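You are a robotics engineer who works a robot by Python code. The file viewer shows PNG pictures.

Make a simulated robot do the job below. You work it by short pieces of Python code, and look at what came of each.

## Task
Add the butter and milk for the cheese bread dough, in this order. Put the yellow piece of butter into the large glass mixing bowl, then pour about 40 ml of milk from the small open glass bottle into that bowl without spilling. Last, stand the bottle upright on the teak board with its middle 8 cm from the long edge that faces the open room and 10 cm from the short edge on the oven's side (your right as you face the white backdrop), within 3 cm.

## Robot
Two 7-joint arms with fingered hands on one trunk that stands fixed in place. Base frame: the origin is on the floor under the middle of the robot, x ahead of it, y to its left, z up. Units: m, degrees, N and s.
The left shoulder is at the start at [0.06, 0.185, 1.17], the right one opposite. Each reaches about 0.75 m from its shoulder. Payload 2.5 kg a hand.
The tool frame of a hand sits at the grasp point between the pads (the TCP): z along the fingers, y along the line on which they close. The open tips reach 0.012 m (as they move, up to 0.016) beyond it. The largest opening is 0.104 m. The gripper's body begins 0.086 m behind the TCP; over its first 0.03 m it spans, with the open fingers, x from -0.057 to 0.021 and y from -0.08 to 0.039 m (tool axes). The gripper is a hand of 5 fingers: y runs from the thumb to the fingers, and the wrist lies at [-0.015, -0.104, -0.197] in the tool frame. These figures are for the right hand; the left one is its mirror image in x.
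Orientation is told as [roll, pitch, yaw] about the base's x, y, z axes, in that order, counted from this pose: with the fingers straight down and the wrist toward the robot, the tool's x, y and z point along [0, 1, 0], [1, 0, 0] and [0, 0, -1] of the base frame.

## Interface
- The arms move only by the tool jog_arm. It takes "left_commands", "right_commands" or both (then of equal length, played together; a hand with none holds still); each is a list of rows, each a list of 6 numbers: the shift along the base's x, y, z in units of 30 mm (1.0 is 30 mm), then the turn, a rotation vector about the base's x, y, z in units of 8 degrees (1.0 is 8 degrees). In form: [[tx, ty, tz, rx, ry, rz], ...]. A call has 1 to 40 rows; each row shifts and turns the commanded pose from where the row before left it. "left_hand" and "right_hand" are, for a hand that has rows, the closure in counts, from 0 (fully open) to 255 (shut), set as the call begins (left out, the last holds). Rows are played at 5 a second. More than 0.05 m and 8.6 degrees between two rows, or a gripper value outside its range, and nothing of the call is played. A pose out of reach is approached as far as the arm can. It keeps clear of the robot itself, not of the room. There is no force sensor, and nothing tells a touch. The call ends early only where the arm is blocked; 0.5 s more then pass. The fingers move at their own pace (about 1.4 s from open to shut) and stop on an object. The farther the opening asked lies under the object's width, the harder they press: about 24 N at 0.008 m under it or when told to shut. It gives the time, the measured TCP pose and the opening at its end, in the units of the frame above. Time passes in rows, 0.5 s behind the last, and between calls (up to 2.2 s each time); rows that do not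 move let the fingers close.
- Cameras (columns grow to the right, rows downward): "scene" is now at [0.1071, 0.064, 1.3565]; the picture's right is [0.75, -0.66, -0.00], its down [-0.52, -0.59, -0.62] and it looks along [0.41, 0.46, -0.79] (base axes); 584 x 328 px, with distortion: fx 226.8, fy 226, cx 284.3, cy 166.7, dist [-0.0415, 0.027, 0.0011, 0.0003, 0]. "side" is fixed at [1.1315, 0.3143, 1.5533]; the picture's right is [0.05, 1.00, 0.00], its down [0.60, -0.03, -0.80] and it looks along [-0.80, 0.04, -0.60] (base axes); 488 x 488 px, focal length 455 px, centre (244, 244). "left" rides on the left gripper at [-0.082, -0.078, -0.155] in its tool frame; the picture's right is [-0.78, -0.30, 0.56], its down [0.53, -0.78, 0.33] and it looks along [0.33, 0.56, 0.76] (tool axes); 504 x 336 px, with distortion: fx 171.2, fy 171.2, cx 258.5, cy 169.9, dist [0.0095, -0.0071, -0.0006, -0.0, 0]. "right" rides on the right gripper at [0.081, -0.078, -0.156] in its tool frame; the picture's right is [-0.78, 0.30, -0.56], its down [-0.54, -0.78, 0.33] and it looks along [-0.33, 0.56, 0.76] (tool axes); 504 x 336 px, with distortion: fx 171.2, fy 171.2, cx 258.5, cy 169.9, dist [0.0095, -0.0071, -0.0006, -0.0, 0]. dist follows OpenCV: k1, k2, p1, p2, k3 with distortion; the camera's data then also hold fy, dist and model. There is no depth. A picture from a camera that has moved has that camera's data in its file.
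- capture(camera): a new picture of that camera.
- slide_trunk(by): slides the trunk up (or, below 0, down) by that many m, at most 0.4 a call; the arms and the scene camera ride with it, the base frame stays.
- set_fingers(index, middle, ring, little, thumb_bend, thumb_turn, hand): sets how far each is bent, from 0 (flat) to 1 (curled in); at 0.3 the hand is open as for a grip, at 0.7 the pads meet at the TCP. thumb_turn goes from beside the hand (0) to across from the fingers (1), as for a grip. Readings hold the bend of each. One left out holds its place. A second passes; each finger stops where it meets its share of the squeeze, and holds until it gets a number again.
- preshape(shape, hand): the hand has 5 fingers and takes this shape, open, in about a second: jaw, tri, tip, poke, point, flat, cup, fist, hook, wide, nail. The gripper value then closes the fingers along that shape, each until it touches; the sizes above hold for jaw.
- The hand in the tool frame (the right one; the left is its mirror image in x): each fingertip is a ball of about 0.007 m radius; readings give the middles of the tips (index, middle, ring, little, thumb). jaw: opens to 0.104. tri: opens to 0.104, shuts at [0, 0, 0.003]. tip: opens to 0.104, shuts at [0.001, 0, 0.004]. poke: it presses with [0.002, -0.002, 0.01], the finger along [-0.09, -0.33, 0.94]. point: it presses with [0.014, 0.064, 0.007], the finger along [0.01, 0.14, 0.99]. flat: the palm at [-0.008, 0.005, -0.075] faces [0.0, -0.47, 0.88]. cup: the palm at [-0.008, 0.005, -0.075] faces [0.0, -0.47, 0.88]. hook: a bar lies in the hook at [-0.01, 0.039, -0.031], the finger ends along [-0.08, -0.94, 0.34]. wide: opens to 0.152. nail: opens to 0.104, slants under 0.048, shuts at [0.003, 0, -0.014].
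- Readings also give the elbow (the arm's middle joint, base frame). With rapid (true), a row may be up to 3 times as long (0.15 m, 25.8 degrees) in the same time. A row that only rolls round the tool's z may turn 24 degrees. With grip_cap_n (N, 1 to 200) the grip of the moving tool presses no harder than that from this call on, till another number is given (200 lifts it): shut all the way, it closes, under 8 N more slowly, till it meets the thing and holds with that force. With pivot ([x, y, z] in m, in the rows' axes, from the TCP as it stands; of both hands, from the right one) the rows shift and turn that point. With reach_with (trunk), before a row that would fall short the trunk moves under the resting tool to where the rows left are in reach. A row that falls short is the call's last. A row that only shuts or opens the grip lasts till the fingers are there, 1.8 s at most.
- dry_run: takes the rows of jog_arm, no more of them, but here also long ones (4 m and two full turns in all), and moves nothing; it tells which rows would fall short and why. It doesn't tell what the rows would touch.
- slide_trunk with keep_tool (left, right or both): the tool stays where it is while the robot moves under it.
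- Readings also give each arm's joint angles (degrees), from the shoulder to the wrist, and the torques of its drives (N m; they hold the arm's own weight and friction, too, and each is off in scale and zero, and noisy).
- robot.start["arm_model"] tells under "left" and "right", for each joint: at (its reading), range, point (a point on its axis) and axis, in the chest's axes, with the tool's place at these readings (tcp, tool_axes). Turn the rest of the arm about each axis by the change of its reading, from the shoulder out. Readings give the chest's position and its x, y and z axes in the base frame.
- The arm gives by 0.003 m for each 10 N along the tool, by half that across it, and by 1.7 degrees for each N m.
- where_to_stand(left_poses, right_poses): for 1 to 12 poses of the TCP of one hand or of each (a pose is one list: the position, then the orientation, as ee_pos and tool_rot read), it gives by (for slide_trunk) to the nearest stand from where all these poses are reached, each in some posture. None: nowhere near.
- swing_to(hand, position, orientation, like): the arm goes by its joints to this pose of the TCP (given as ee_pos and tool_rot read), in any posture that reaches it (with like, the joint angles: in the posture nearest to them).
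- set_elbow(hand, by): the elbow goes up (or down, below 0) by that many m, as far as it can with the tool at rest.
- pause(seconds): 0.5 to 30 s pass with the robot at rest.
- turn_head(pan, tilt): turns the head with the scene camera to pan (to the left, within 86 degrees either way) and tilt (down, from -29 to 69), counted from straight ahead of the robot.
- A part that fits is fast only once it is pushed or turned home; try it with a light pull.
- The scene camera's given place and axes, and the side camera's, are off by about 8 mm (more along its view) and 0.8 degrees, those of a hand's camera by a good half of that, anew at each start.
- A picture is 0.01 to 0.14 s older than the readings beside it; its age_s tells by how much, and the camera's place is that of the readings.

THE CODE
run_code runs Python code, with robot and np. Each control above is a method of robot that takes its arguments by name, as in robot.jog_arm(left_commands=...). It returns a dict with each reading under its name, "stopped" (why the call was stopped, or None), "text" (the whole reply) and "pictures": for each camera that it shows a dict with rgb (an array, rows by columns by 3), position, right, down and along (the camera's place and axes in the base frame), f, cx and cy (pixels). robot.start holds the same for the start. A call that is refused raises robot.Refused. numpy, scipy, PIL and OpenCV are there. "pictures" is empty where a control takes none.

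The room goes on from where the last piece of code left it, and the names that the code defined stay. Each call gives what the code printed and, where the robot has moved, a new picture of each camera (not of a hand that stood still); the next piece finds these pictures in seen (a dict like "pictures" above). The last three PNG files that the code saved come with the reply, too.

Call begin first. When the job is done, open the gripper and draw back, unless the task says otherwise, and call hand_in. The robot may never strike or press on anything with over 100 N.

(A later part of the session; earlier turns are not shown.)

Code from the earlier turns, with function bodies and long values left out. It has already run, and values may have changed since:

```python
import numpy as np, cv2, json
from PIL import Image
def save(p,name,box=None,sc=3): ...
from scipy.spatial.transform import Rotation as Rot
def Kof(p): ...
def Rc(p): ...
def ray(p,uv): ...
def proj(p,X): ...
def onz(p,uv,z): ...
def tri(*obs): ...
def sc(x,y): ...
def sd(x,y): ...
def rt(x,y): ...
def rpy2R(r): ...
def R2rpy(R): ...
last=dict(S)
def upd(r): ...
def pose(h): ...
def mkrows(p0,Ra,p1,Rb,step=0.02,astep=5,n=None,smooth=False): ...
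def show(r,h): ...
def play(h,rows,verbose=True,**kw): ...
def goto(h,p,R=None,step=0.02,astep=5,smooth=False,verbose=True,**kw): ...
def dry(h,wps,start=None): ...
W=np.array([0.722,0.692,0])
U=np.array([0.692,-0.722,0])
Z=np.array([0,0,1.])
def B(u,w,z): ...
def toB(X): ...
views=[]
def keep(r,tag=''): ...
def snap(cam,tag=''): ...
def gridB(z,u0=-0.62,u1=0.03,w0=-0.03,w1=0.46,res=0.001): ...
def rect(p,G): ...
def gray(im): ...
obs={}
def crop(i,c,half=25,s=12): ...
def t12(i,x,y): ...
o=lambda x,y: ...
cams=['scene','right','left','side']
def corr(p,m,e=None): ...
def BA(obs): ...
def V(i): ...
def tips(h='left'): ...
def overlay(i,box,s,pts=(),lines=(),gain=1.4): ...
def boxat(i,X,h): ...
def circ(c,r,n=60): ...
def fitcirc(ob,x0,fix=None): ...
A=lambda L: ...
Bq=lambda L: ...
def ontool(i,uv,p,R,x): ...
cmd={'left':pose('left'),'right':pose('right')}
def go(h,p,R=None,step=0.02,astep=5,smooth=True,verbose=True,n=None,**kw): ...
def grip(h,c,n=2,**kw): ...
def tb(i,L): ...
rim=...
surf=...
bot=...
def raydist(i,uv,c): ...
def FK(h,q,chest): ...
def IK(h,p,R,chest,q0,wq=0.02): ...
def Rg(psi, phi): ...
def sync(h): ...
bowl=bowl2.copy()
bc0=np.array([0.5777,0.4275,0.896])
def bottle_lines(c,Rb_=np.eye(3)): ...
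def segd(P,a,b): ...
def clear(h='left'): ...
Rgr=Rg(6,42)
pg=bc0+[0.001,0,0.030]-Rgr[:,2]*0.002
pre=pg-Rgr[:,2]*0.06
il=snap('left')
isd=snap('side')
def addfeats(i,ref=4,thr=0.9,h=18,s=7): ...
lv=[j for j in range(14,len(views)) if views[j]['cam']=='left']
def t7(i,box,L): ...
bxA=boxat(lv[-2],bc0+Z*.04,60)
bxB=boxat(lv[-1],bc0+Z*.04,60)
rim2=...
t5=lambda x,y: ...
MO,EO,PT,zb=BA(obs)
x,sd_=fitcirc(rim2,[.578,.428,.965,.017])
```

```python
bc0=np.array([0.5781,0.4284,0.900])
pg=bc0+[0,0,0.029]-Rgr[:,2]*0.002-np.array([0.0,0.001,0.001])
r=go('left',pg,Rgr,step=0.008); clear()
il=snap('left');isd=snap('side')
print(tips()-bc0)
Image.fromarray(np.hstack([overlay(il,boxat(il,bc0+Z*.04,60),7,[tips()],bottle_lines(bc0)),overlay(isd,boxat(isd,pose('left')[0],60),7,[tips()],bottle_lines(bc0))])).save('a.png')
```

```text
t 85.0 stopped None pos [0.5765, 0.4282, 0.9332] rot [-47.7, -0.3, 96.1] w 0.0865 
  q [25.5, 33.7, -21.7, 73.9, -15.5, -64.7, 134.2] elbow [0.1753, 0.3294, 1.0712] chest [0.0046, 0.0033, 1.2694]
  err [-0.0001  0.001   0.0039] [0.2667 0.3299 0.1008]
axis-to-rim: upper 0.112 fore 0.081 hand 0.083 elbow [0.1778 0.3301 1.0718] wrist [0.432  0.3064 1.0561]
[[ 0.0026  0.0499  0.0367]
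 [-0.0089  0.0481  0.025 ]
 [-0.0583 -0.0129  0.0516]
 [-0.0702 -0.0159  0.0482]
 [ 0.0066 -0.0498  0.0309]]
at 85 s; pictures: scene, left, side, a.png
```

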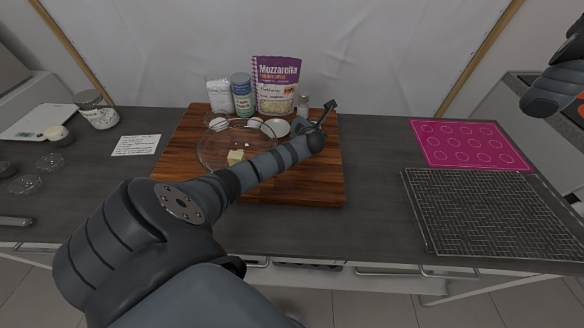

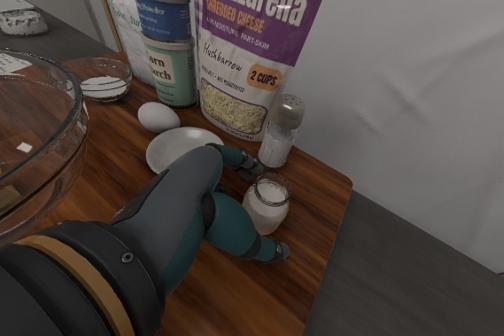

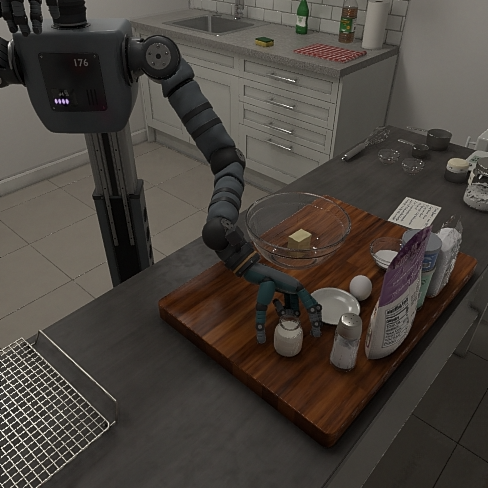

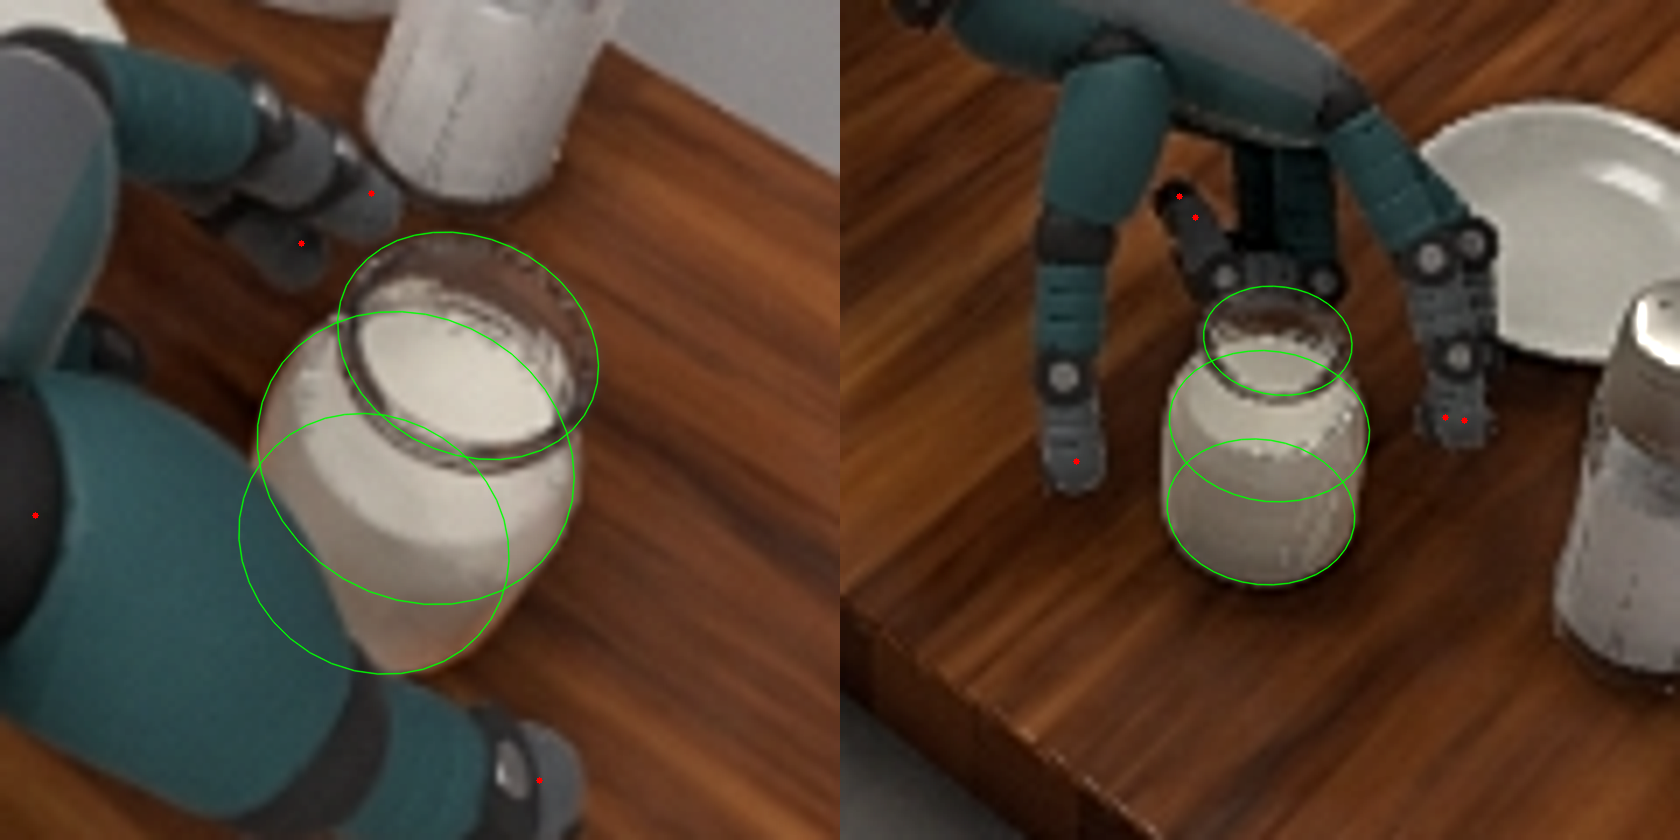

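```python
r=go('left',cmd['left'][0]+[0,-0.0005,-0.004],n=3)
r=grip('left',100,2,grip_cap_n=6)
r=grip('left',255,6,grip_cap_n=6)
r=grip('left',255,3,grip_cap_n=16)
pgrasp,Rgrasp=pose('left'); cgrasp=cmd['left']
print(pgrasp,tips()-bc0)
il0=snap('left')
r=go('left',cmd['left'][0]+Z*0.025,step=0.005)
print(r['left_bend'],r['left_fingertips'])
def bpose():
    p,R=pose('left'); Rd=R@Rgrasp.T; return p+Rd@(bc0-pgrasp),Rd
il=snap('left');isd=snap('side')
bxl=boxat(il,bpose()[0]+Z*.04,45)
Image.fromarray(np.hstack([overlay(il0,bxl,7,[],bottle_lines(bc0)),overlay(il,bxl,7,[tips()],bottle_lines(*bpose())),overlay(isd,boxat(isd,pose('left')[0],45),7,[tips()],bottle_lines(*bpose()))])).save('a.png')
```

```text
t 86.0 stopped None pos [0.5775, 0.4295, 0.9276] rot [-47.9, -0.3, 96.2] w 0.0865 
  q [25.6, 33.4, -21.8, 72.7, -16.0, -63.8, 134.7] elbow [0.174, 0.3264, 1.0714] chest [0.0046, 0.0033, 1.2694]
  err [0.0009 0.0028 0.0023] [0.2877 0.1313 0.2003]
None 0.0621 [0.46, 0.46, 0.95, 0.96, 0.47, 0.99] [[-0.0082, 0.0389, 0.0045], [0.0079, 0.0386, 0.0041], [0.0252, -0.0065, -0.0551], [0.0369, -0.0086, -0.062], [-0.0008, -0.039, 0.0028]]
None 0.045 [0.54, 0.53, 1.0, 1.0, 0.52, 1.0] [[-0.008, 0.0296, 0.0037], [0.0091, 0.0292, 0.0038], [0.0248, -0.0066, -0.0642], [0.0351, -0.0069, -0.0694], [-0.0003, -0.0308, 0.0022]]
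None 0.0429 [0.54, 0.54, 1.0, 1.0, 0.54, 1.0] [[-0.0095, 0.0289, 0.0037], [0.0075, 0.028, 0.0044], [0.025, -0.0057, -0.0654], [0.0368, -0.0044, -0.0691], [0.0006, -0.0306, 0.0032]]
[0.578  0.428  0.9269] [[ 0.0059  0.0293  0.0316]
 [-0.0049  0.0273  0.0185]
 [-0.0643 -0.0132  0.0524]
 [-0.075  -0.0131  0.0462]
 [ 0.0052 -0.0306  0.0241]]
t 91.8 stopped None pos [0.5782, 0.4281, 0.95] rot [-47.8, -0.3, 96.2] w 0.0429 
  q [26.4, 35.4, -22.1, 77.2, -13.1, -67.9, 132.7] elbow [0.1785, 0.3343, 1.075] chest [0.0048, 0.0035, 1.2697]
  err [ 0.0016  0.0014 -0.0003] [0.277  0.2307 0.2005]
[0.54, 0.54, 1.0, 1.0, 0.54, 1.0] [[-0.0095, 0.0289, 0.0037], [0.0075, 0.028, 0.0044], [0.0253, -0.0038, -0.0655], [0.0375, -0.0063, -0.0709], [0.0006, -0.0306, 0.0032]]
at 92 s; pictures: scene, left, side, a.png
```

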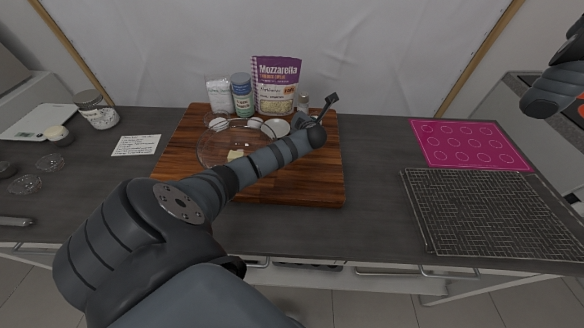

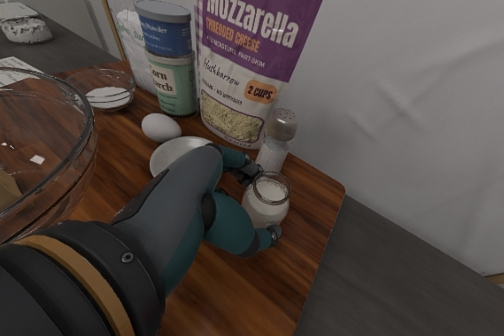

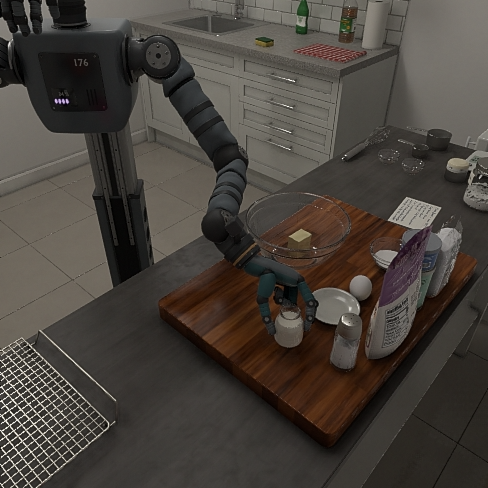

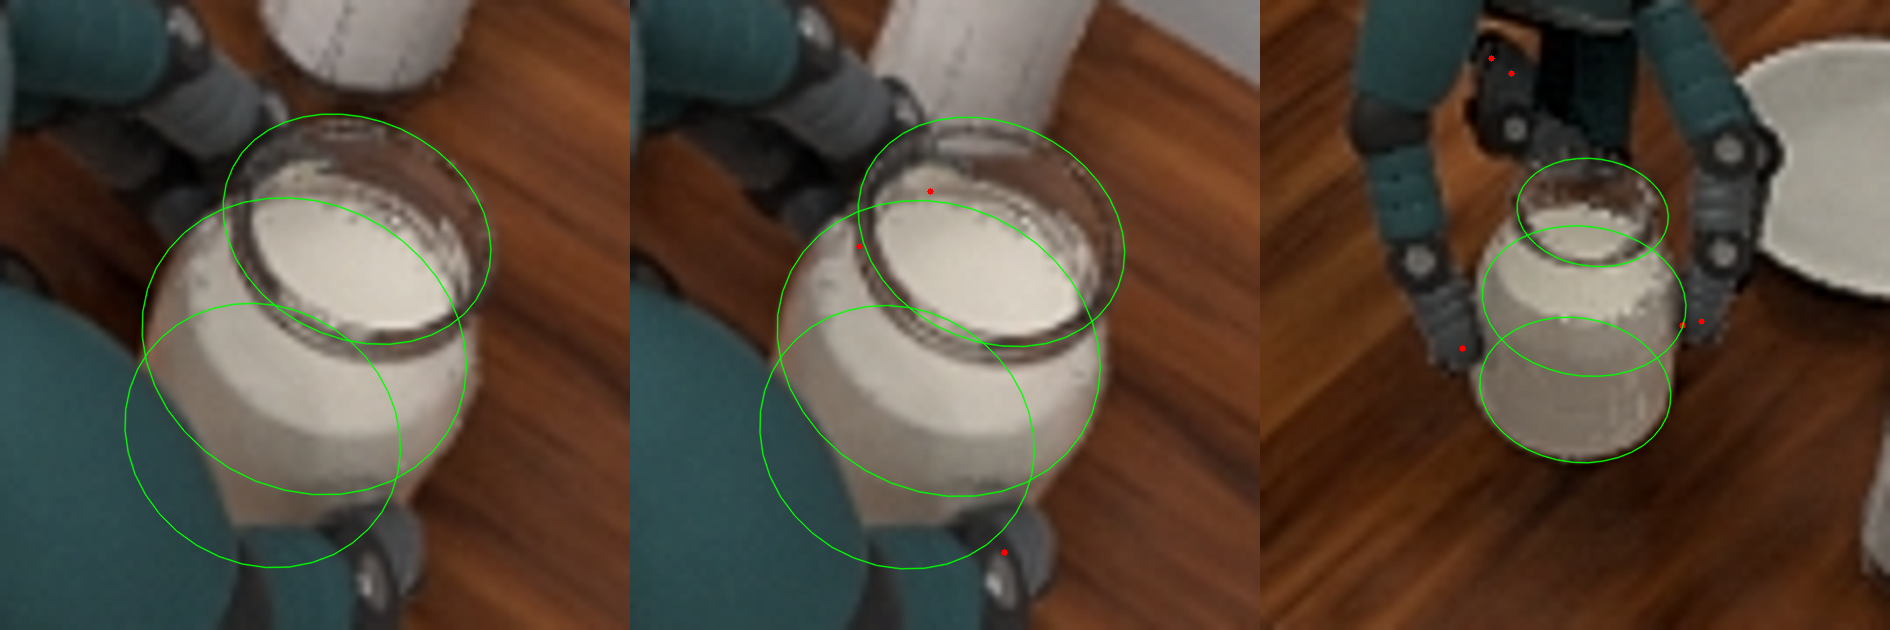

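```python
ch=np.array(last['chest position'])
camT=np.array([0.081,-0.078,-0.156]); al=np.array([-0.33,0.56,0.76]); rtv=np.array([-0.78,0.30,-0.56]); dn=np.array([-0.54,-0.78,0.33])
tdir=al-0.72*rtv-0.15*dn; tdir/=np.linalg.norm(tdir); print('tool pos of bottle',camT+0.13*tdir)
def rview(Pb,az,roll,dist=0.13,el=0):
    # camera sits at azimuth az from the bottle; roll 0: tool x up
    d=-np.array([np.cos(np.radians(az))*np.cos(np.radians(el)),np.sin(np.radians(az))*np.cos(np.radians(el)),np.sin(np.radians(el))])
    def fr(a,b): b=b-a*(a@b); b/=np.linalg.norm(b); return np.array([a,b,np.cross(a,b)]).T
    R=fr(d,Z)@fr(tdir,np.array([1.,0,0])).T; R=Rot.from_rotvec(d*np.radians(roll)).as_matrix()@R
    return Pb-d*dist-R@camT,R
qr=np.array(last['right_joint angles']); ql=np.array(last['left_joint angles'])
for Pb,psi,az in [((0.53,0.10,1.17),-45,-75),((0.52,0.14,1.17),-55,-85)]:
    Pb=np.array(Pb); q,e=IK('left',Pb,Rg(psi,42),ch,ql); print('L',q.round(),round(e,1),FK('left',q,ch)[2][[3,5]].round(2).tolist())
    for roll in(-60,-30,0,30,60,90):
        p,R=rview(Pb,az,roll); q,e=IK('right',p,R,ch,np.array([30,30,0,80,0,0,0.]))
        print(' R',roll,p.round(3),R2rpy(R).round(),q.round(),round(e,1),FK('right',q,ch)[2][[3,5]].round(2).tolist())
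```

```text
tool pos of bottle [ 0.1136 -0.0299 -0.0397]
L [ 61.  40. -51. 122.  27. -91. 120.] 0.0 [[0.26, 0.35, 1.18], [0.35, 0.14, 1.29]]
 R -60 [0.633 0.146 1.12 ] [ 47. -49.  49.] [ 73.  -8. -59.   9. -25.  58. 103.] 52.5 [[0.32, -0.13, 1.2], [0.56, -0.08, 1.14]]
 R -30 [0.595 0.136 1.07 ] [ 65. -22.  39.] [ 69.  -8. -37.   9. 122. -61. -46.] 37.0 [[0.32, -0.13, 1.19], [0.56, -0.09, 1.11]]
 R 0 [0.537 0.121 1.048] [77.  6. 37.] [ 66.  -8. -21.   9.  95. -72. -16.] 13.8 [[0.31, -0.14, 1.18], [0.55, -0.1, 1.1]]
 R 30 [0.477 0.104 1.058] [89. 33. 41.] [ 55.   2. -36.  40. 100. -79.  30.] 0.0 [[0.29, -0.18, 1.13], [0.54, -0.11, 1.1]]
 R 60 [0.429 0.092 1.098] [114.  58.  59.] [ 52.  12. -44.  61. 109. -84.  70.] 0.0 [[0.28, -0.23, 1.12], [0.51, -0.11, 1.14]]
 R 90 [0.407 0.086 1.158] [180.  68. 120.] [ 66.  23. -68.  69. -40.  79. -84.] 0.0 [[0.3, -0.27, 1.17], [0.5, -0.11, 1.18]]
L [ 52.  53. -39. 124.  40. -76. 106.] 0.0 [[0.21, 0.39, 1.18], [0.34, 0.21, 1.29]]
 R -60 [0.63  0.168 1.12 ] [ 47. -49.  39.] [ 72. -11. -53.   9. -28.  52. 101.] 31.3 [[0.32, -0.12, 1.2], [0.55, -0.05, 1.14]]
 R -30 [0.59  0.164 1.07 ] [ 65. -22.  29.] [ 67. -12. -21.   9. 108. -55. -46.] 16.0 [[0.31, -0.12, 1.18], [0.55, -0.06, 1.1]]
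 R 0 [0.531 0.159 1.048] [77.  6. 27.] [ 55.  -6. -30.  33.  98. -59.  -1.] 0.0 [[0.29, -0.15, 1.13], [0.53, -0.06, 1.09]]
 R 30 [0.468 0.154 1.058] [89. 33. 31.] [ 46.   5. -41.  61.  95. -61.  46.] 0.0 [[0.27, -0.19, 1.09], [0.49, -0.06, 1.1]]
 R 60 [0.419 0.149 1.098] [114.  58.  49.] [ 46.  11. -45.  76. 100. -68.  84.] 0.0 [[0.26, -0.22, 1.09], [0.46, -0.07, 1.14]]
 R 90 [0.397 0.147 1.158] [180.  68. 110.] [ 60.  20. -64.  82. -52.  60. -70.] 0.0 [[0.29, -0.26, 1.15], [0.46, -0.07, 1.18]]
at 92 s; pictures: none, as the robot has not moved
```

```python
r=go('left',cmd['left'][0]+[-0.01,-0.02,0.09],step=0.012); clear()
Pb=np.array([0.52,0.14,1.17]); pv,Rv=rview(Pb,-85,15); print(pv,R2rpy(Rv))
ps=np.array([0.45,-0.03,1.12])
q,e=IK('right',ps,Rv,ch,np.array([50,0,-35,50,97,-60,20.])); print(q,e)
r=upd(robot.swing_to(hand='right',position=ps.tolist(),orientation=R2rpy(Rv).tolist(),like=q.tolist())); show(r,'right'); show(r,'left')
cmd['right']=(ps,Rv)
```

```text
t 94.7 stopped None pos [0.5683, 0.4079, 1.0429] rot [-47.7, -0.3, 96.2] w 0.0427 
  q [29.7, 38.7, -19.5, 93.8, -7.4, -84.6, 124.4] elbow [0.1825, 0.3478, 1.094] chest [0.0047, 0.0033, 1.2703]
  err [0.0017 0.0012 0.0026] [0.2664 0.3302 0.2008]
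axis-to-rim: upper 0.116 fore 0.116 hand 0.129 elbow [0.1855 0.35   1.0939] wrist [0.4224 0.2852 1.1652]
[0.4989 0.1563 1.0489] [82.3815 19.3831 28.1077]
[ 38.854   32.3653 -26.6147  84.5673 107.5991 -72.4572  37.7732] 0.0003066493747778623
t 99.9 stopped None pos [0.4504, -0.0294, 1.1199] rot [82.2, 19.4, 28.2] w 0.1037 
  q [40.6, 35.1, -31.0, 85.3, 111.2, -69.2, 37.0] elbow [0.2191, -0.3312, 1.1059] chest [0.0057, 0.0007, 1.2692]
t 99.9 stopped None pos [0.5685, 0.4075, 1.0429] rot [-47.8, -0.3, 96.2] w 0.0426 
  q [29.6, 38.9, -19.3, 94.0, -7.2, -84.6, 124.4] elbow [0.1823, 0.3516, 1.0947] chest [0.0057, 0.0007, 1.2692]
at 100 s; pictures: scene, right, left, side
```

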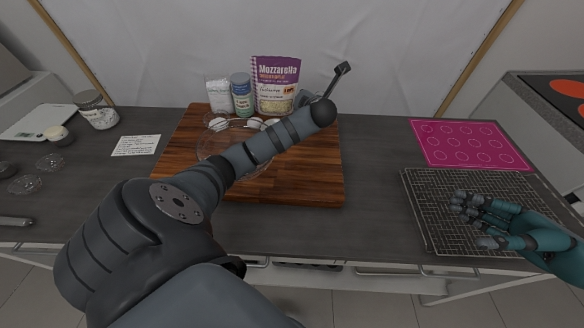

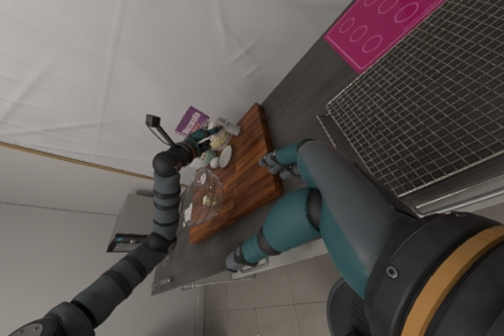

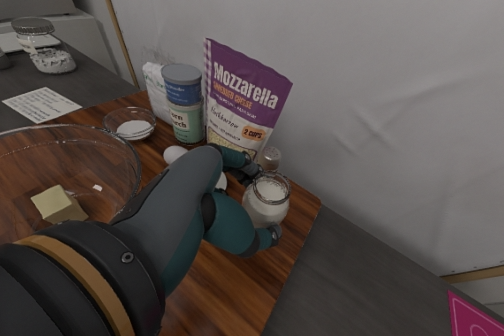

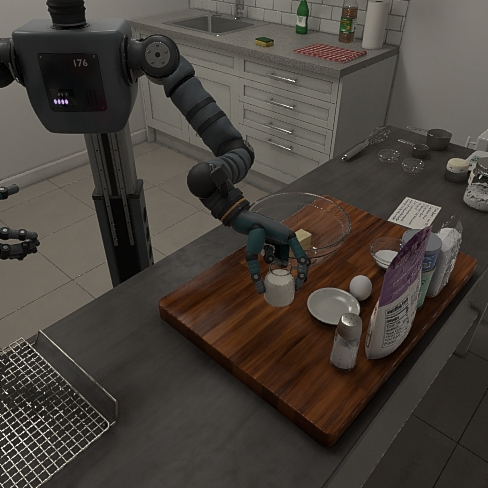

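```python
r=go('right',[pv[0],-0.02,pv[2]],Rv)
PL=Pb-Z*0.006
d=dry('left',[([0.55,0.32,1.14],Rg(-45,42)),(PL,Rg(-55,42))])
if 'every row is in reach' in d['text']:
    r=go('left',[0.55,0.32,1.14],Rg(-45,42),step=0.015,astep=4)
    r=go('left',PL,Rg(-55,42),step=0.015,astep=4)
    r=go('right',pv-[0,0.06,0],Rv)
```

```text
t 101.7 stopped None pos [0.4992, -0.0192, 1.0486] rot [82.2, 19.4, 28.2] w 0.1037 
  q [45.7, 23.1, -33.2, 57.2, 109.7, -73.4, 18.4] elbow [0.2515, -0.2804, 1.1044] chest [0.0059, 0.0009, 1.2692]
  err [ 0.0003  0.0008 -0.0003] [-0.1589 -0.0659  0.1526]
every row is in reach
left fingertips at the last pose, as now bent (base frame): [[0.547, 0.149, 1.167], [0.541, 0.158, 1.155], [0.478, 0.192, 1.189], [0.47, 0.201, 1.183], [0.496, 0.121, 1.161]]
t 105.8 stopped None pos [0.5514, 0.3203, 1.141] rot [-48.0, -0.2, 45.1] w 0.0424 
  q [26.3, 61.1, -8.4, 106.5, 48.4, -61.1, 83.1] elbow [0.1389, 0.4189, 1.1601] chest [0.0044, 0.0007, 1.2696]
  err [0.0014 0.0003 0.001 ] [ 0.1415 -0.1413  0.1   ]
t 110.3 stopped None pos [0.5199, 0.142, 1.1668] rot [-48.0, -0.1, 34.9] w 0.0418 
  q [42.4, 43.7, -25.3, 124.1, 35.7, -82.4, 95.8] elbow [0.2103, 0.3661, 1.1353] chest [0.0056, -0.0002, 1.2697]
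  err [-0.0001  0.002   0.0028] [ 0.0573 -0.082  -0.1   ]
t 112.5 stopped None pos [0.5004, 0.0958, 1.0484] rot [82.2, 19.4, 28.2] w 0.1037 
  q [47.2, 10.0, -38.2, 56.8, 101.5, -62.3, 24.5] elbow [0.2669, -0.2216, 1.0983] chest [0.0057, 0.0022, 1.2704]
  err [ 0.0015 -0.0005 -0.0005] [-0.1589 -0.0659  0.1526]
at 113 s; pictures: scene, right, left, side
```

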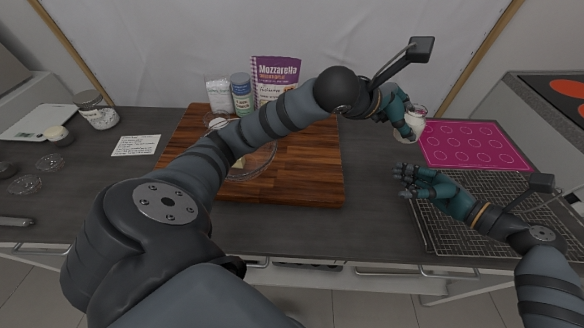

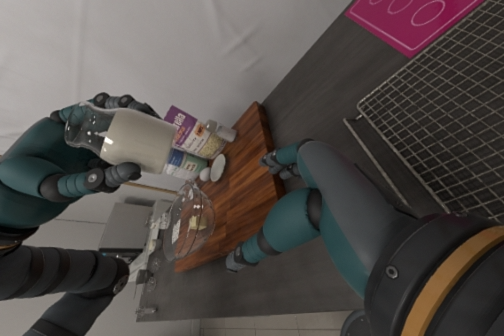

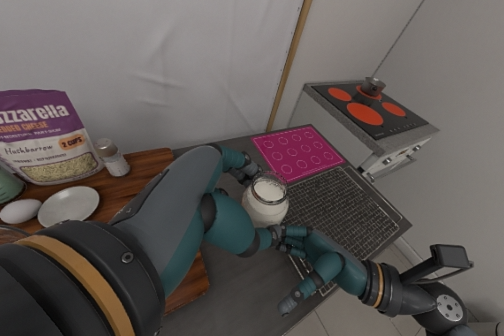

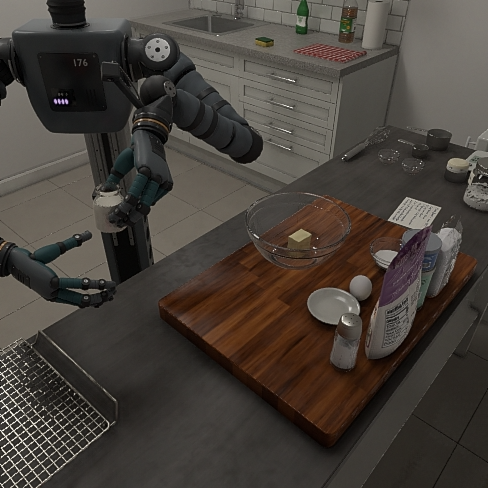

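```python
r=go('right',pv+Z*0.008,Rv,step=0.012)
upd(robot.pause(seconds=1.0)); print(last['left_fingertips'],last['left_grip_width'])
ir=snap('right'); il=snap('left')
def sideview(i,c,half=(0.04,0.045),res=0.0001,ctr=0.033,gain=1.6,grid=True):
    p=V(i); d=c-p['position']; d[2]=0; d/=np.linalg.norm(d); e=np.cross(d,Z)
    xs=np.arange(-half[0],half[0],res); zs=np.arange(ctr+half[1],ctr-half[1],-res)
    xx,zz=np.meshgrid(xs,zs); im=rect(p,c+xx[...,None]*e+zz[...,None]*Z)
    im=np.ascontiguousarray(np.clip(im*gain,0,255).astype(np.uint8))
    if grid:
        for zt in np.arange(-0.01,0.08,0.01):
            y=int(round((ctr+half[1]-zt)/res)); cv2.line(im,(0,y),(25,y),(0,255,0),1); cv2.putText(im,'%d'%round(zt*1000),(28,y+5),0,0.5,(0,255,0))
    print('cam height over base',p['position'][2]-c[2],'dist',np.linalg.norm((c-p['position'])[:2]))
    return im
a=sideview(ir,bpose()[0]); Image.fromarray(a).save('a.png')
Image.fromarray(np.hstack([overlay(il0,bxl,8),overlay(il,bxl,8)])).save('b.png')
```

```text
t 115.2 stopped None pos [0.4983, 0.1564, 1.0585] rot [82.2, 19.4, 28.2] w 0.1037 
  q [49.8, 2.1, -40.5, 52.8, 97.7, -57.6, 27.1] elbow [0.2761, -0.1826, 1.1078] chest [0.0057, 0.0026, 1.2704]
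  err [-0.0006  0.0001  0.0016] [-0.1589 -0.0659  0.1526]
[[-0.0079, 0.0279, 0.0035], [0.0095, 0.0279, 0.0045], [0.0253, -0.0038, -0.0655], [0.0375, -0.0063, -0.0709], [0.0006, -0.0306, 0.0032]] 0.0419
cam height over base 0.03747327735715844 dist 0.12906941354669701
at 116 s; pictures: scene, right, side, a.png, b.png
```

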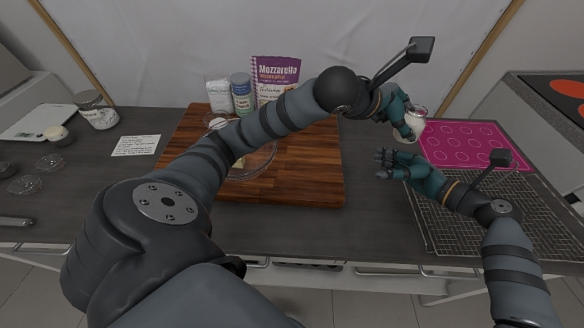

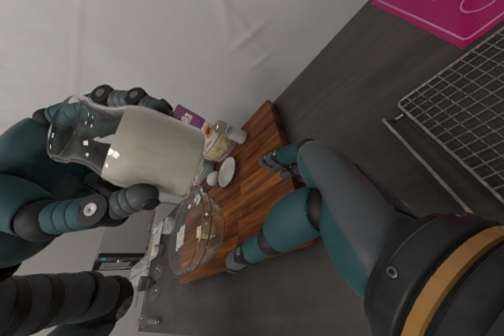

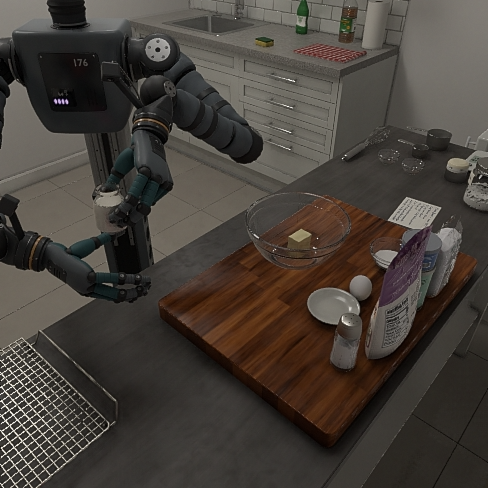

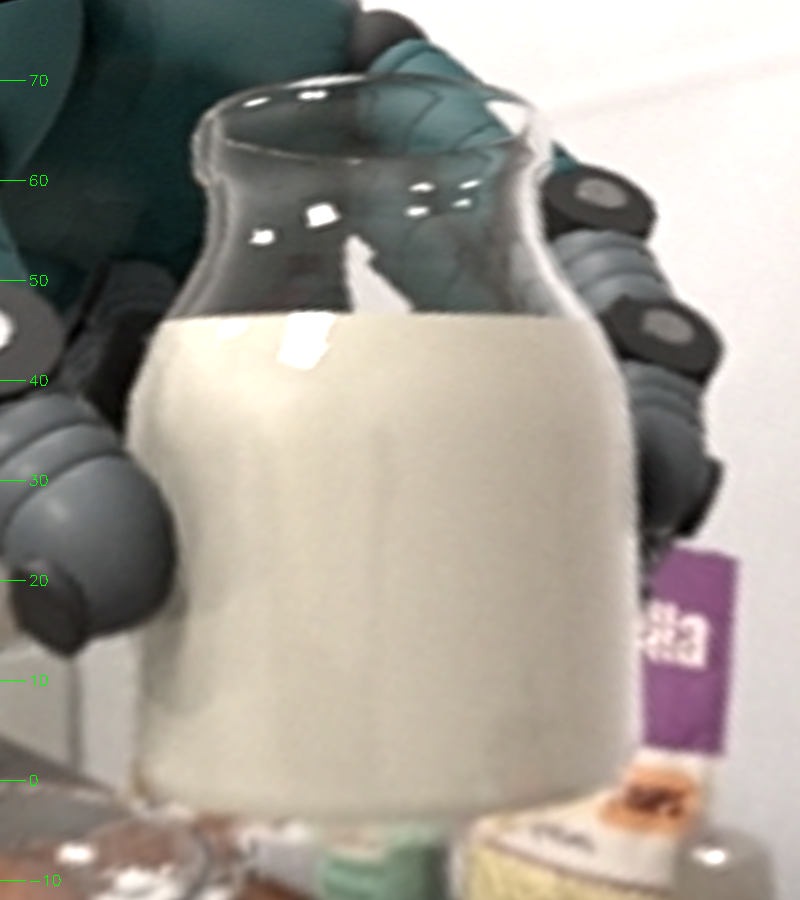

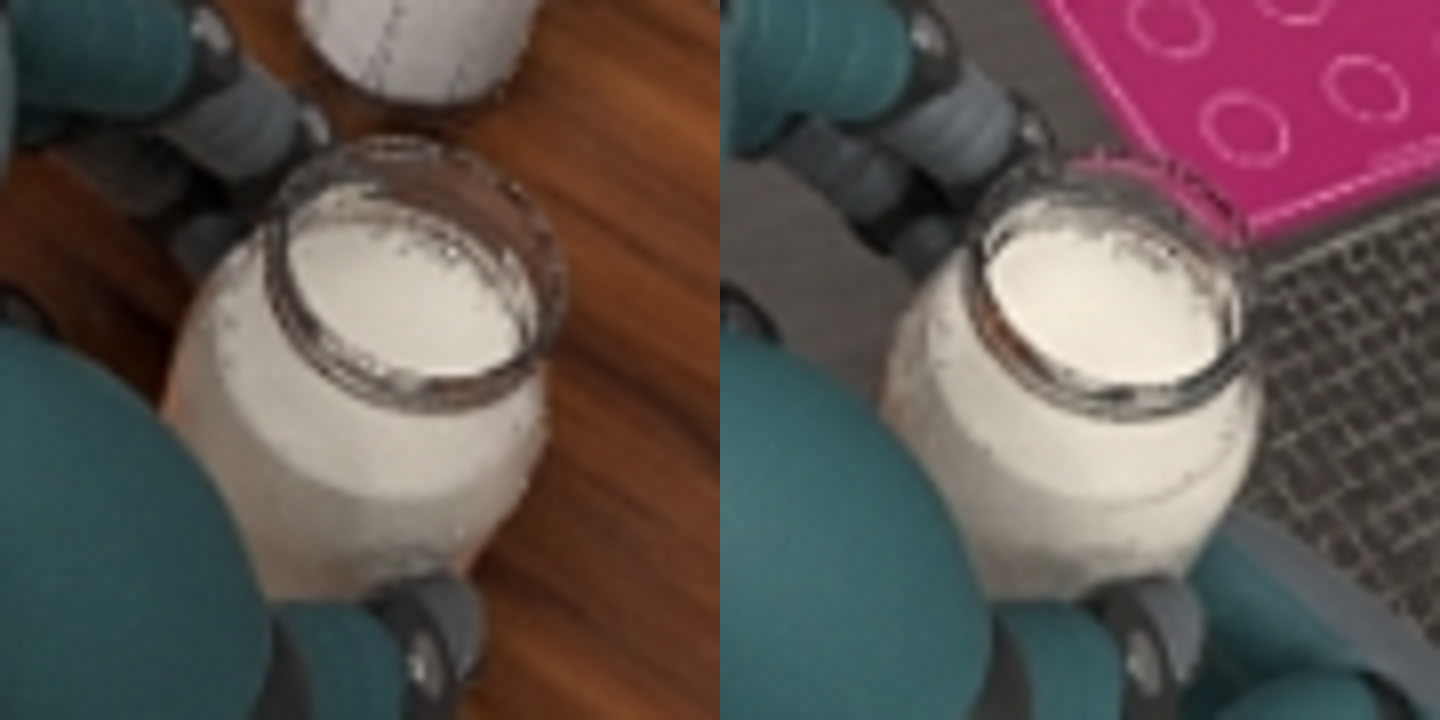

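```python
prof=np.array([(2,20.5),(3,22.3),(5,23.1),(35,23.1),(38,22.8),(40,22.3),(43,21.0),(46,19.4),(50,16.8),(54,15.2),(58,14.8),(63,14.9),(65.5,15.5)])
gx,gy,gz=np.meshgrid(np.arange(-24,24.01,.4),np.arange(-24,24.01,.4),np.arange(2.125,65.5,.25),indexing='ij')
ins=np.hypot(gx,gy)<=np.interp(gz,prof[:,0],prof[:,1]); X_,Z_=gx[ins],gz[ins]; dv=.4*.4*.25/1000
Vlev=lambda h:(Z_<h).sum()*dv
def Vtilt(th,head=0):
    t=np.radians(th); return ((Z_*np.cos(t)-X_*np.sin(t))<(65.5*np.cos(t)-15.5*np.sin(t)+head)).sum()*dv
V0=Vlev(46); print('V0',V0,[(h,round(V0-Vlev(h),1)) for h in(18,20,21,22,24,26)])
print([(th,round(V0-Vtilt(th),1),round(V0-Vtilt(th,1.5),1)) for th in range(45,92,3)])
lipT=Rgrasp.T@(bc0+Z*0.0655+0.0165*np.array([np.cos(np.radians(6)),np.sin(np.radians(6)),0])-pgrasp); print(lipT)
def pourpose(psi,th,lip): R=Rg(psi,42+th); return np.array(lip)-R@lipT,R
for psi in(-85,-70,-55):
    q=np.array([-20,60,50,90,90,-85,0.]); print(psi)
    f=np.array([np.cos(np.radians(psi)),np.sin(np.radians(psi)),0])
    for th,z in[(0,1.10),(40,1.03),(60,1.005),(85,1.0)]:
        p,R=pourpose(psi,th,np.r_[bowl[:2],z]+0.025*f); q,e=IK('left',p,R,ch,q); pts=FK('left',q,ch)[2]
        print('  ',th,p.round(3),q.round(),round(e,1),pts[3].round(2),pts[5].round(2))
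```

```text
V0 71.39536000000003 [(18, np.float64(44.9)), (20, np.float64(41.6)), (21, np.float64(39.9)), (22, np.float64(38.2)), (24, np.float64(34.9)), (26, np.float64(31.5))]
[(45, np.float64(-0.3), np.float64(-2.7)), (48, np.float64(2.3), np.float64(-0.3)), (51, np.float64(5.2), np.float64(2.4)), (54, np.float64(8.7), np.float64(5.7)), (57, np.float64(12.8), np.float64(9.4)), (60, np.float64(17.5), np.float64(13.9)), (63, np.float64(22.7), np.float64(18.9)), (66, np.float64(28.0), np.float64(24.2)), (69, np.float64(33.2), np.float64(29.4)), (72, np.float64(38.3), np.float64(34.6)), (75, np.float64(43.2), np.float64(39.6)), (78, np.float64(47.9), np.float64(44.4)), (81, np.float64(52.4), np.float64(49.1)), (84, np.float64(56.5), np.float64(53.4)), (87, np.float64(60.4), np.float64(57.6)), (90, np.float64(63.8), np.float64(61.7))]
[-0.0397  0.0005 -0.0137]
-85
   0 [0.309 0.468 1.061] [-23.  58.  52.  69. 110. -91. -17.] 0.0 [0.02 0.42 1.15] [0.19 0.62 1.18]
   40 [0.307 0.489 1.011] [-28.  48.  56. 100.  74. -80. -17.] 0.0 [-0.01  0.4   1.12] [0.2  0.52 1.2 ]
   60 [0.307 0.493 1.   ] [-26.  41.  52. 115.  51. -79. -16.] 0.0 [-0.01  0.37  1.09] [0.2  0.46 1.2 ]
   85 [0.307 0.492 1.013] [-22.  31.  41. 130.  18. -80. -21.] 0.0 [-0.01  0.33  1.05] [0.21 0.38 1.18]
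-70
   0 [0.311 0.469 1.061] [-25.  47.  63.  85.  99. -84.  -1.] 0.0 [-0.    0.4   1.11] [0.16 0.58 1.18]
   40 [0.304 0.488 1.011] [-28.  43.  57. 109.  63. -80.  -0.] 0.0 [-0.02  0.38  1.1 ] [0.19 0.49 1.2 ]
   60 [0.302 0.492 1.   ] [-27.  41.  48. 120.  39. -81.   3.] 0.0 [-0.01  0.37  1.09] [0.21 0.43 1.2 ]
   85 [0.303 0.491 1.013] [-19.  37.  31. 129.   5. -90.  -1.] 0.0 [0.01 0.36 1.07] [0.24 0.35 1.18]
-55
   0 [0.313 0.47  1.061] [-25.  37.  67.  99.  87. -79.  14.] 0.0 [-0.02  0.36  1.08] [0.14 0.54 1.18]
   40 [0.301 0.487 1.011] [-28.  40.  56. 116.  50. -81.  18.] 0.0 [-0.02  0.37  1.09] [0.19 0.46 1.2 ]
   60 [0.299 0.49  1.   ] [-28.  45.  42. 123.  30. -87.  24.] 0.0 [-0.01  0.39  1.1 ] [0.23 0.41 1.2 ]
   85 [0.3   0.489 1.013] [-29.  72.  17. 125.  20. -98.  48.] 0.0 [0.04 0.45 1.19] [0.28 0.34 1.18]
at 116 s; pictures: none, as the robot has not moved
```

```python
PSI=-72; fdir=np.array([np.cos(np.radians(PSI)),np.sin(np.radians(PSI)),0])
def lipat(th):
    z=np.interp(th,[0,20,40,55,70,85],[1.11,1.085,1.035,1.012,1.000,0.995]); return np.r_[bowl[:2],z]+0.025*fdir
wp=[([0.49,0.29,1.15],Rg(-62,42))]+[pourpose(PSI,th,lipat(th)) for th in(0,20,40,55,70,82)]
d=dry('left',wp)
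if 'every row is in reach' in d['text']:
    r=go('left',*wp[0],step=0.018,astep=4)
    r=go('left',*wp[1],step=0.018,astep=4); clear()
    il=snap('left');isd=snap('side')
    Image.fromarray(np.hstack([overlay(il,boxat(il,pose('left')[0],120),3.5,[circ(bowl[:3],bowl[3],40)]),overlay(isd,boxat(isd,bowl[:3],84),5,[circ(bowl[:3],bowl[3],40)],bottle_lines(*bpose()))])).save('a.png')
    Image.fromarray(np.hstack([overlay(il0,bxl,8),overlay(il,bxl,8)])).save('b.png')
```

```text
every row is in reach
left fingertips at the last pose, as now bent (base frame): [[0.331, 0.495, 0.998], [0.326, 0.508, 1.008], [0.304, 0.474, 1.075], [0.3, 0.48, 1.086], [0.274, 0.483, 1.004]]
t 119.9 stopped None pos [0.4915, 0.2915, 1.1513] rot [-48.0, -0.1, 28.1] w 0.0415 
  q [6.5, 69.9, 9.2, 112.9, 73.2, -54.1, 65.0] elbow [0.0859, 0.4414, 1.1815] chest [0.0043, 0.0037, 1.2701]
  err [0.0015 0.0015 0.0013] [ 0.047  -0.0883  0.1   ]
t 124.9 stopped None pos [0.3115, 0.469, 1.0725] rot [-48.2, 0.0, 18.2] w 0.0414 
  q [-24.1, 48.6, 63.4, 84.0, 99.9, -87.1, -1.1] elbow [0.0001, 0.4012, 1.116] chest [0.0038, 0.0039, 1.2705]
  err [0.0007 0.0005 0.0012] [-0.1901 -0.0621  0.2   ]
axis-to-rim: upper 0.235 fore 0.196 hand 0.135 elbow [0.0025 0.4013 1.1167] wrist [0.1614 0.5848 1.1974]
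at 125 s; pictures: scene, left, side, a.png, b.png
```

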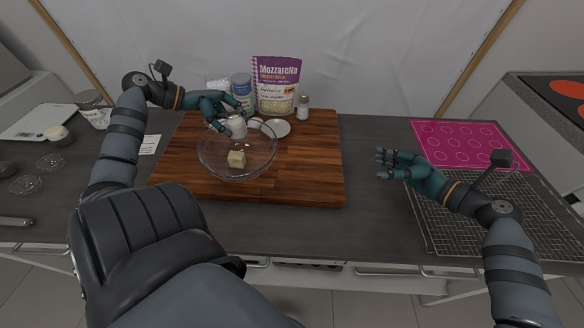

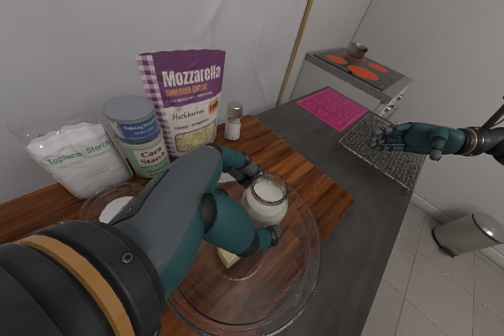

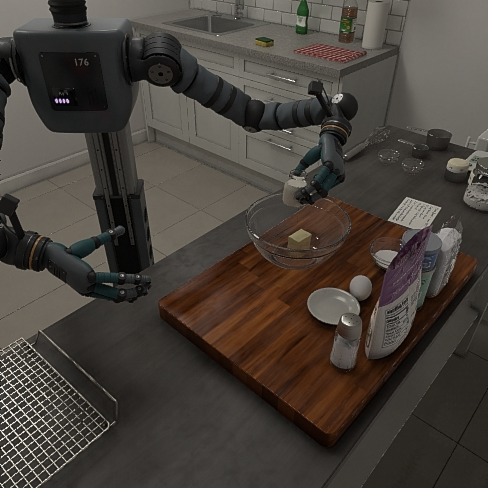

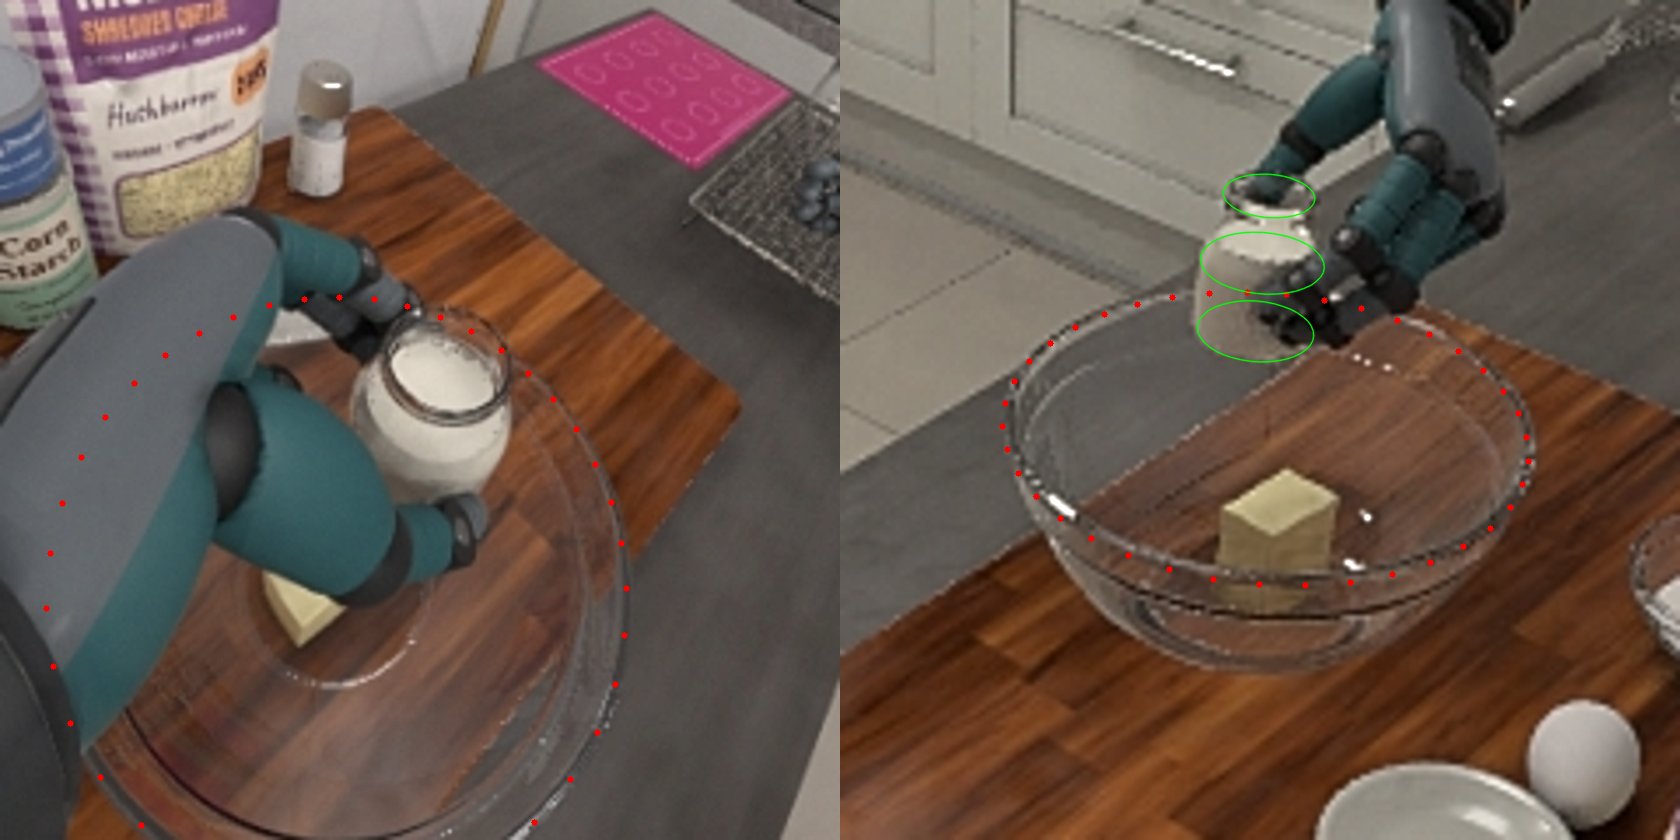

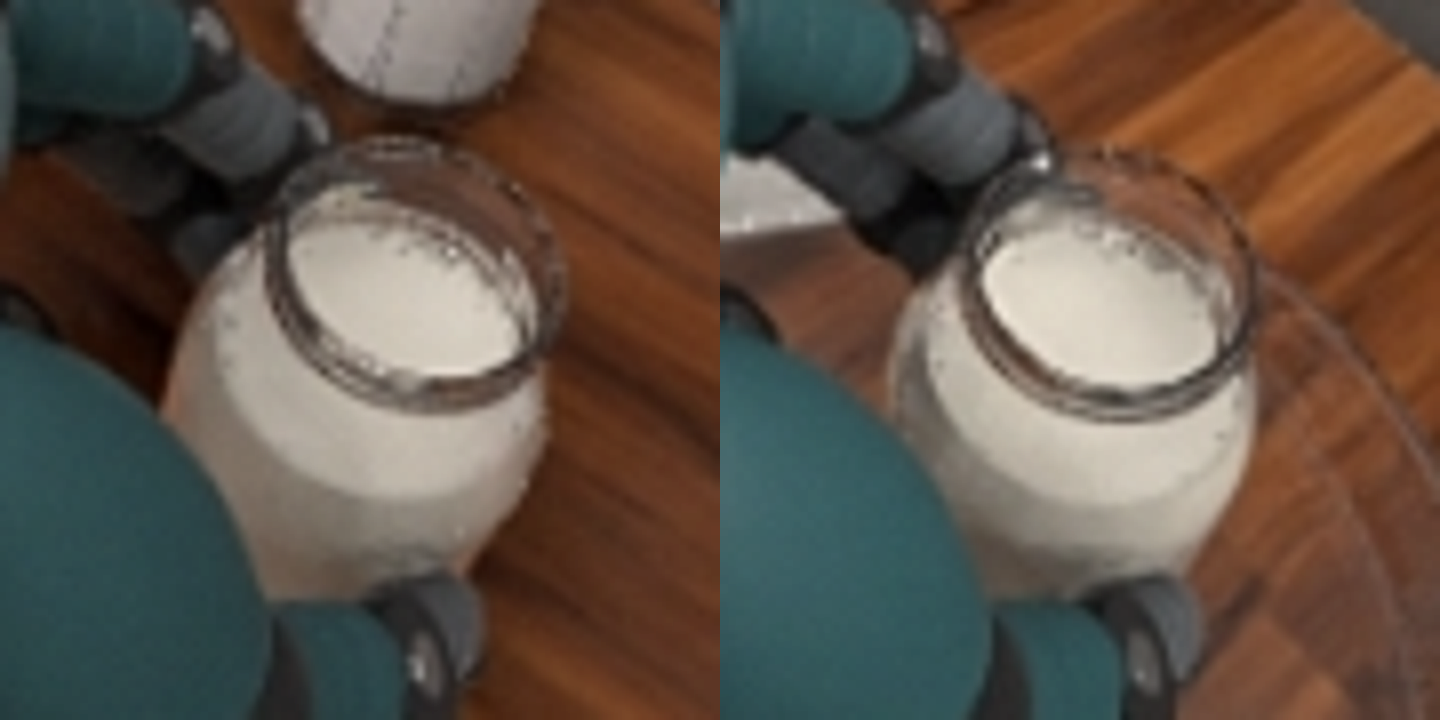

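```python
TH=0
def tilt(th1,rate=2.0,hold=0,verbose=True):
    global TH
    n=max(2,int(np.ceil(abs(th1-TH)/rate*1.3))); t=np.linspace(0,1,n+1); t=0.4*t+0.6*(3*t**2-2*t**3)
    rows=[]; p0,Ra=cmd['left']
    for th in TH+(th1-TH)*t[1:]:
        p,R=pourpose(PSI,th,lipat(th)); rows+=mkrows(p0,Ra,p,R,n=1); p0,Ra=p,R
    rows+=[[0]*6]*hold
    r=play('left',rows,verbose); cmd['left']=(p0,Ra); TH=th1
    pm,Rm=pose('left'); print('TH',TH,'measured pitch-42',np.degrees(np.arctan2(-Rm[2,2],-Rm[2,0]))-42,'err',pm-p0,'lip',pm+Rm@lipT)
    return r
def look3(name='a.png'):
    il=snap('left');isd=snap('side');isc=snap('scene')
    c=np.r_[bowl[:2],0.97]
    Image.fromarray(np.hstack([overlay(il,(215,120,355,260),5),overlay(isd,boxat(isd,c,70),5),overlay(isc,boxat(isc,c,50),7)])).save(name); return il,isd,isc
r=tilt(42,3.0); clear(); ids=look3()
```

```text
t 129.5 stopped None pos [0.3052, 0.4902, 1.0163] rot [-6.3, 0.0, 17.8] w 0.0405 
  q [-36.5, 48.0, 58.5, 109.1, 67.1, -74.1, 1.8] elbow [-0.0312, 0.3956, 1.1303] chest [0.0038, 0.0036, 1.2703]
TH 42 measured pitch-42 41.7 err [0.0011 0.0011 0.0021] lip [0.3173 0.4542 1.0342]
axis-to-rim: upper 0.269 fore 0.204 hand 0.131 elbow [-0.0298  0.3987  1.1296] wrist [0.1929 0.4918 1.2141]
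at 130 s; pictures: scene, left, side
```

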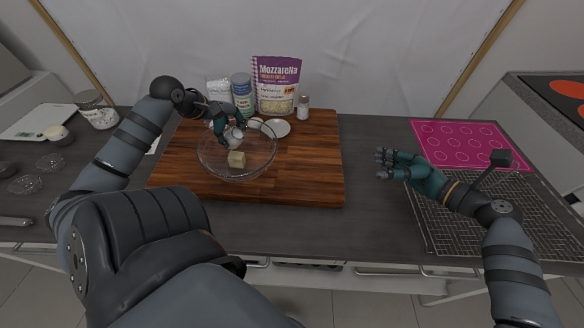

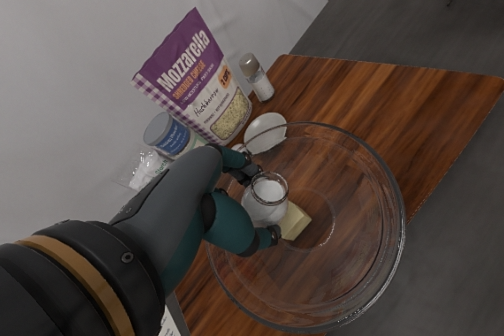

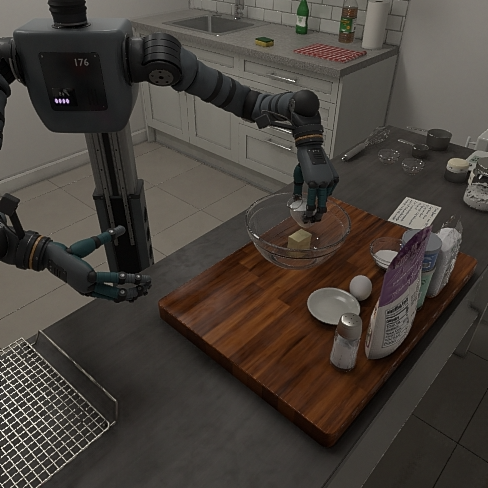

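```python
print(last['left_fingertips'],last['left_bend'],ids)
Image.fromarray(np.hstack([overlay(il0,bxl,7),overlay(il,bxl,7),overlay(ids[0],bxl,7)])).save('grip1.png')
Image.open('a.png').save('look1.png')
```

```text
[[-0.0093, 0.0268, 0.0046], [0.0095, 0.0279, 0.0045], [0.0253, -0.0038, -0.0655], [0.0375, -0.0063, -0.0709], [0.0006, -0.0306, 0.0032]] [0.54, 0.54, 1.0, 1.0, 0.55, 1.0] (47, 48, 49)
at 130 s; pictures: grip1.png
```

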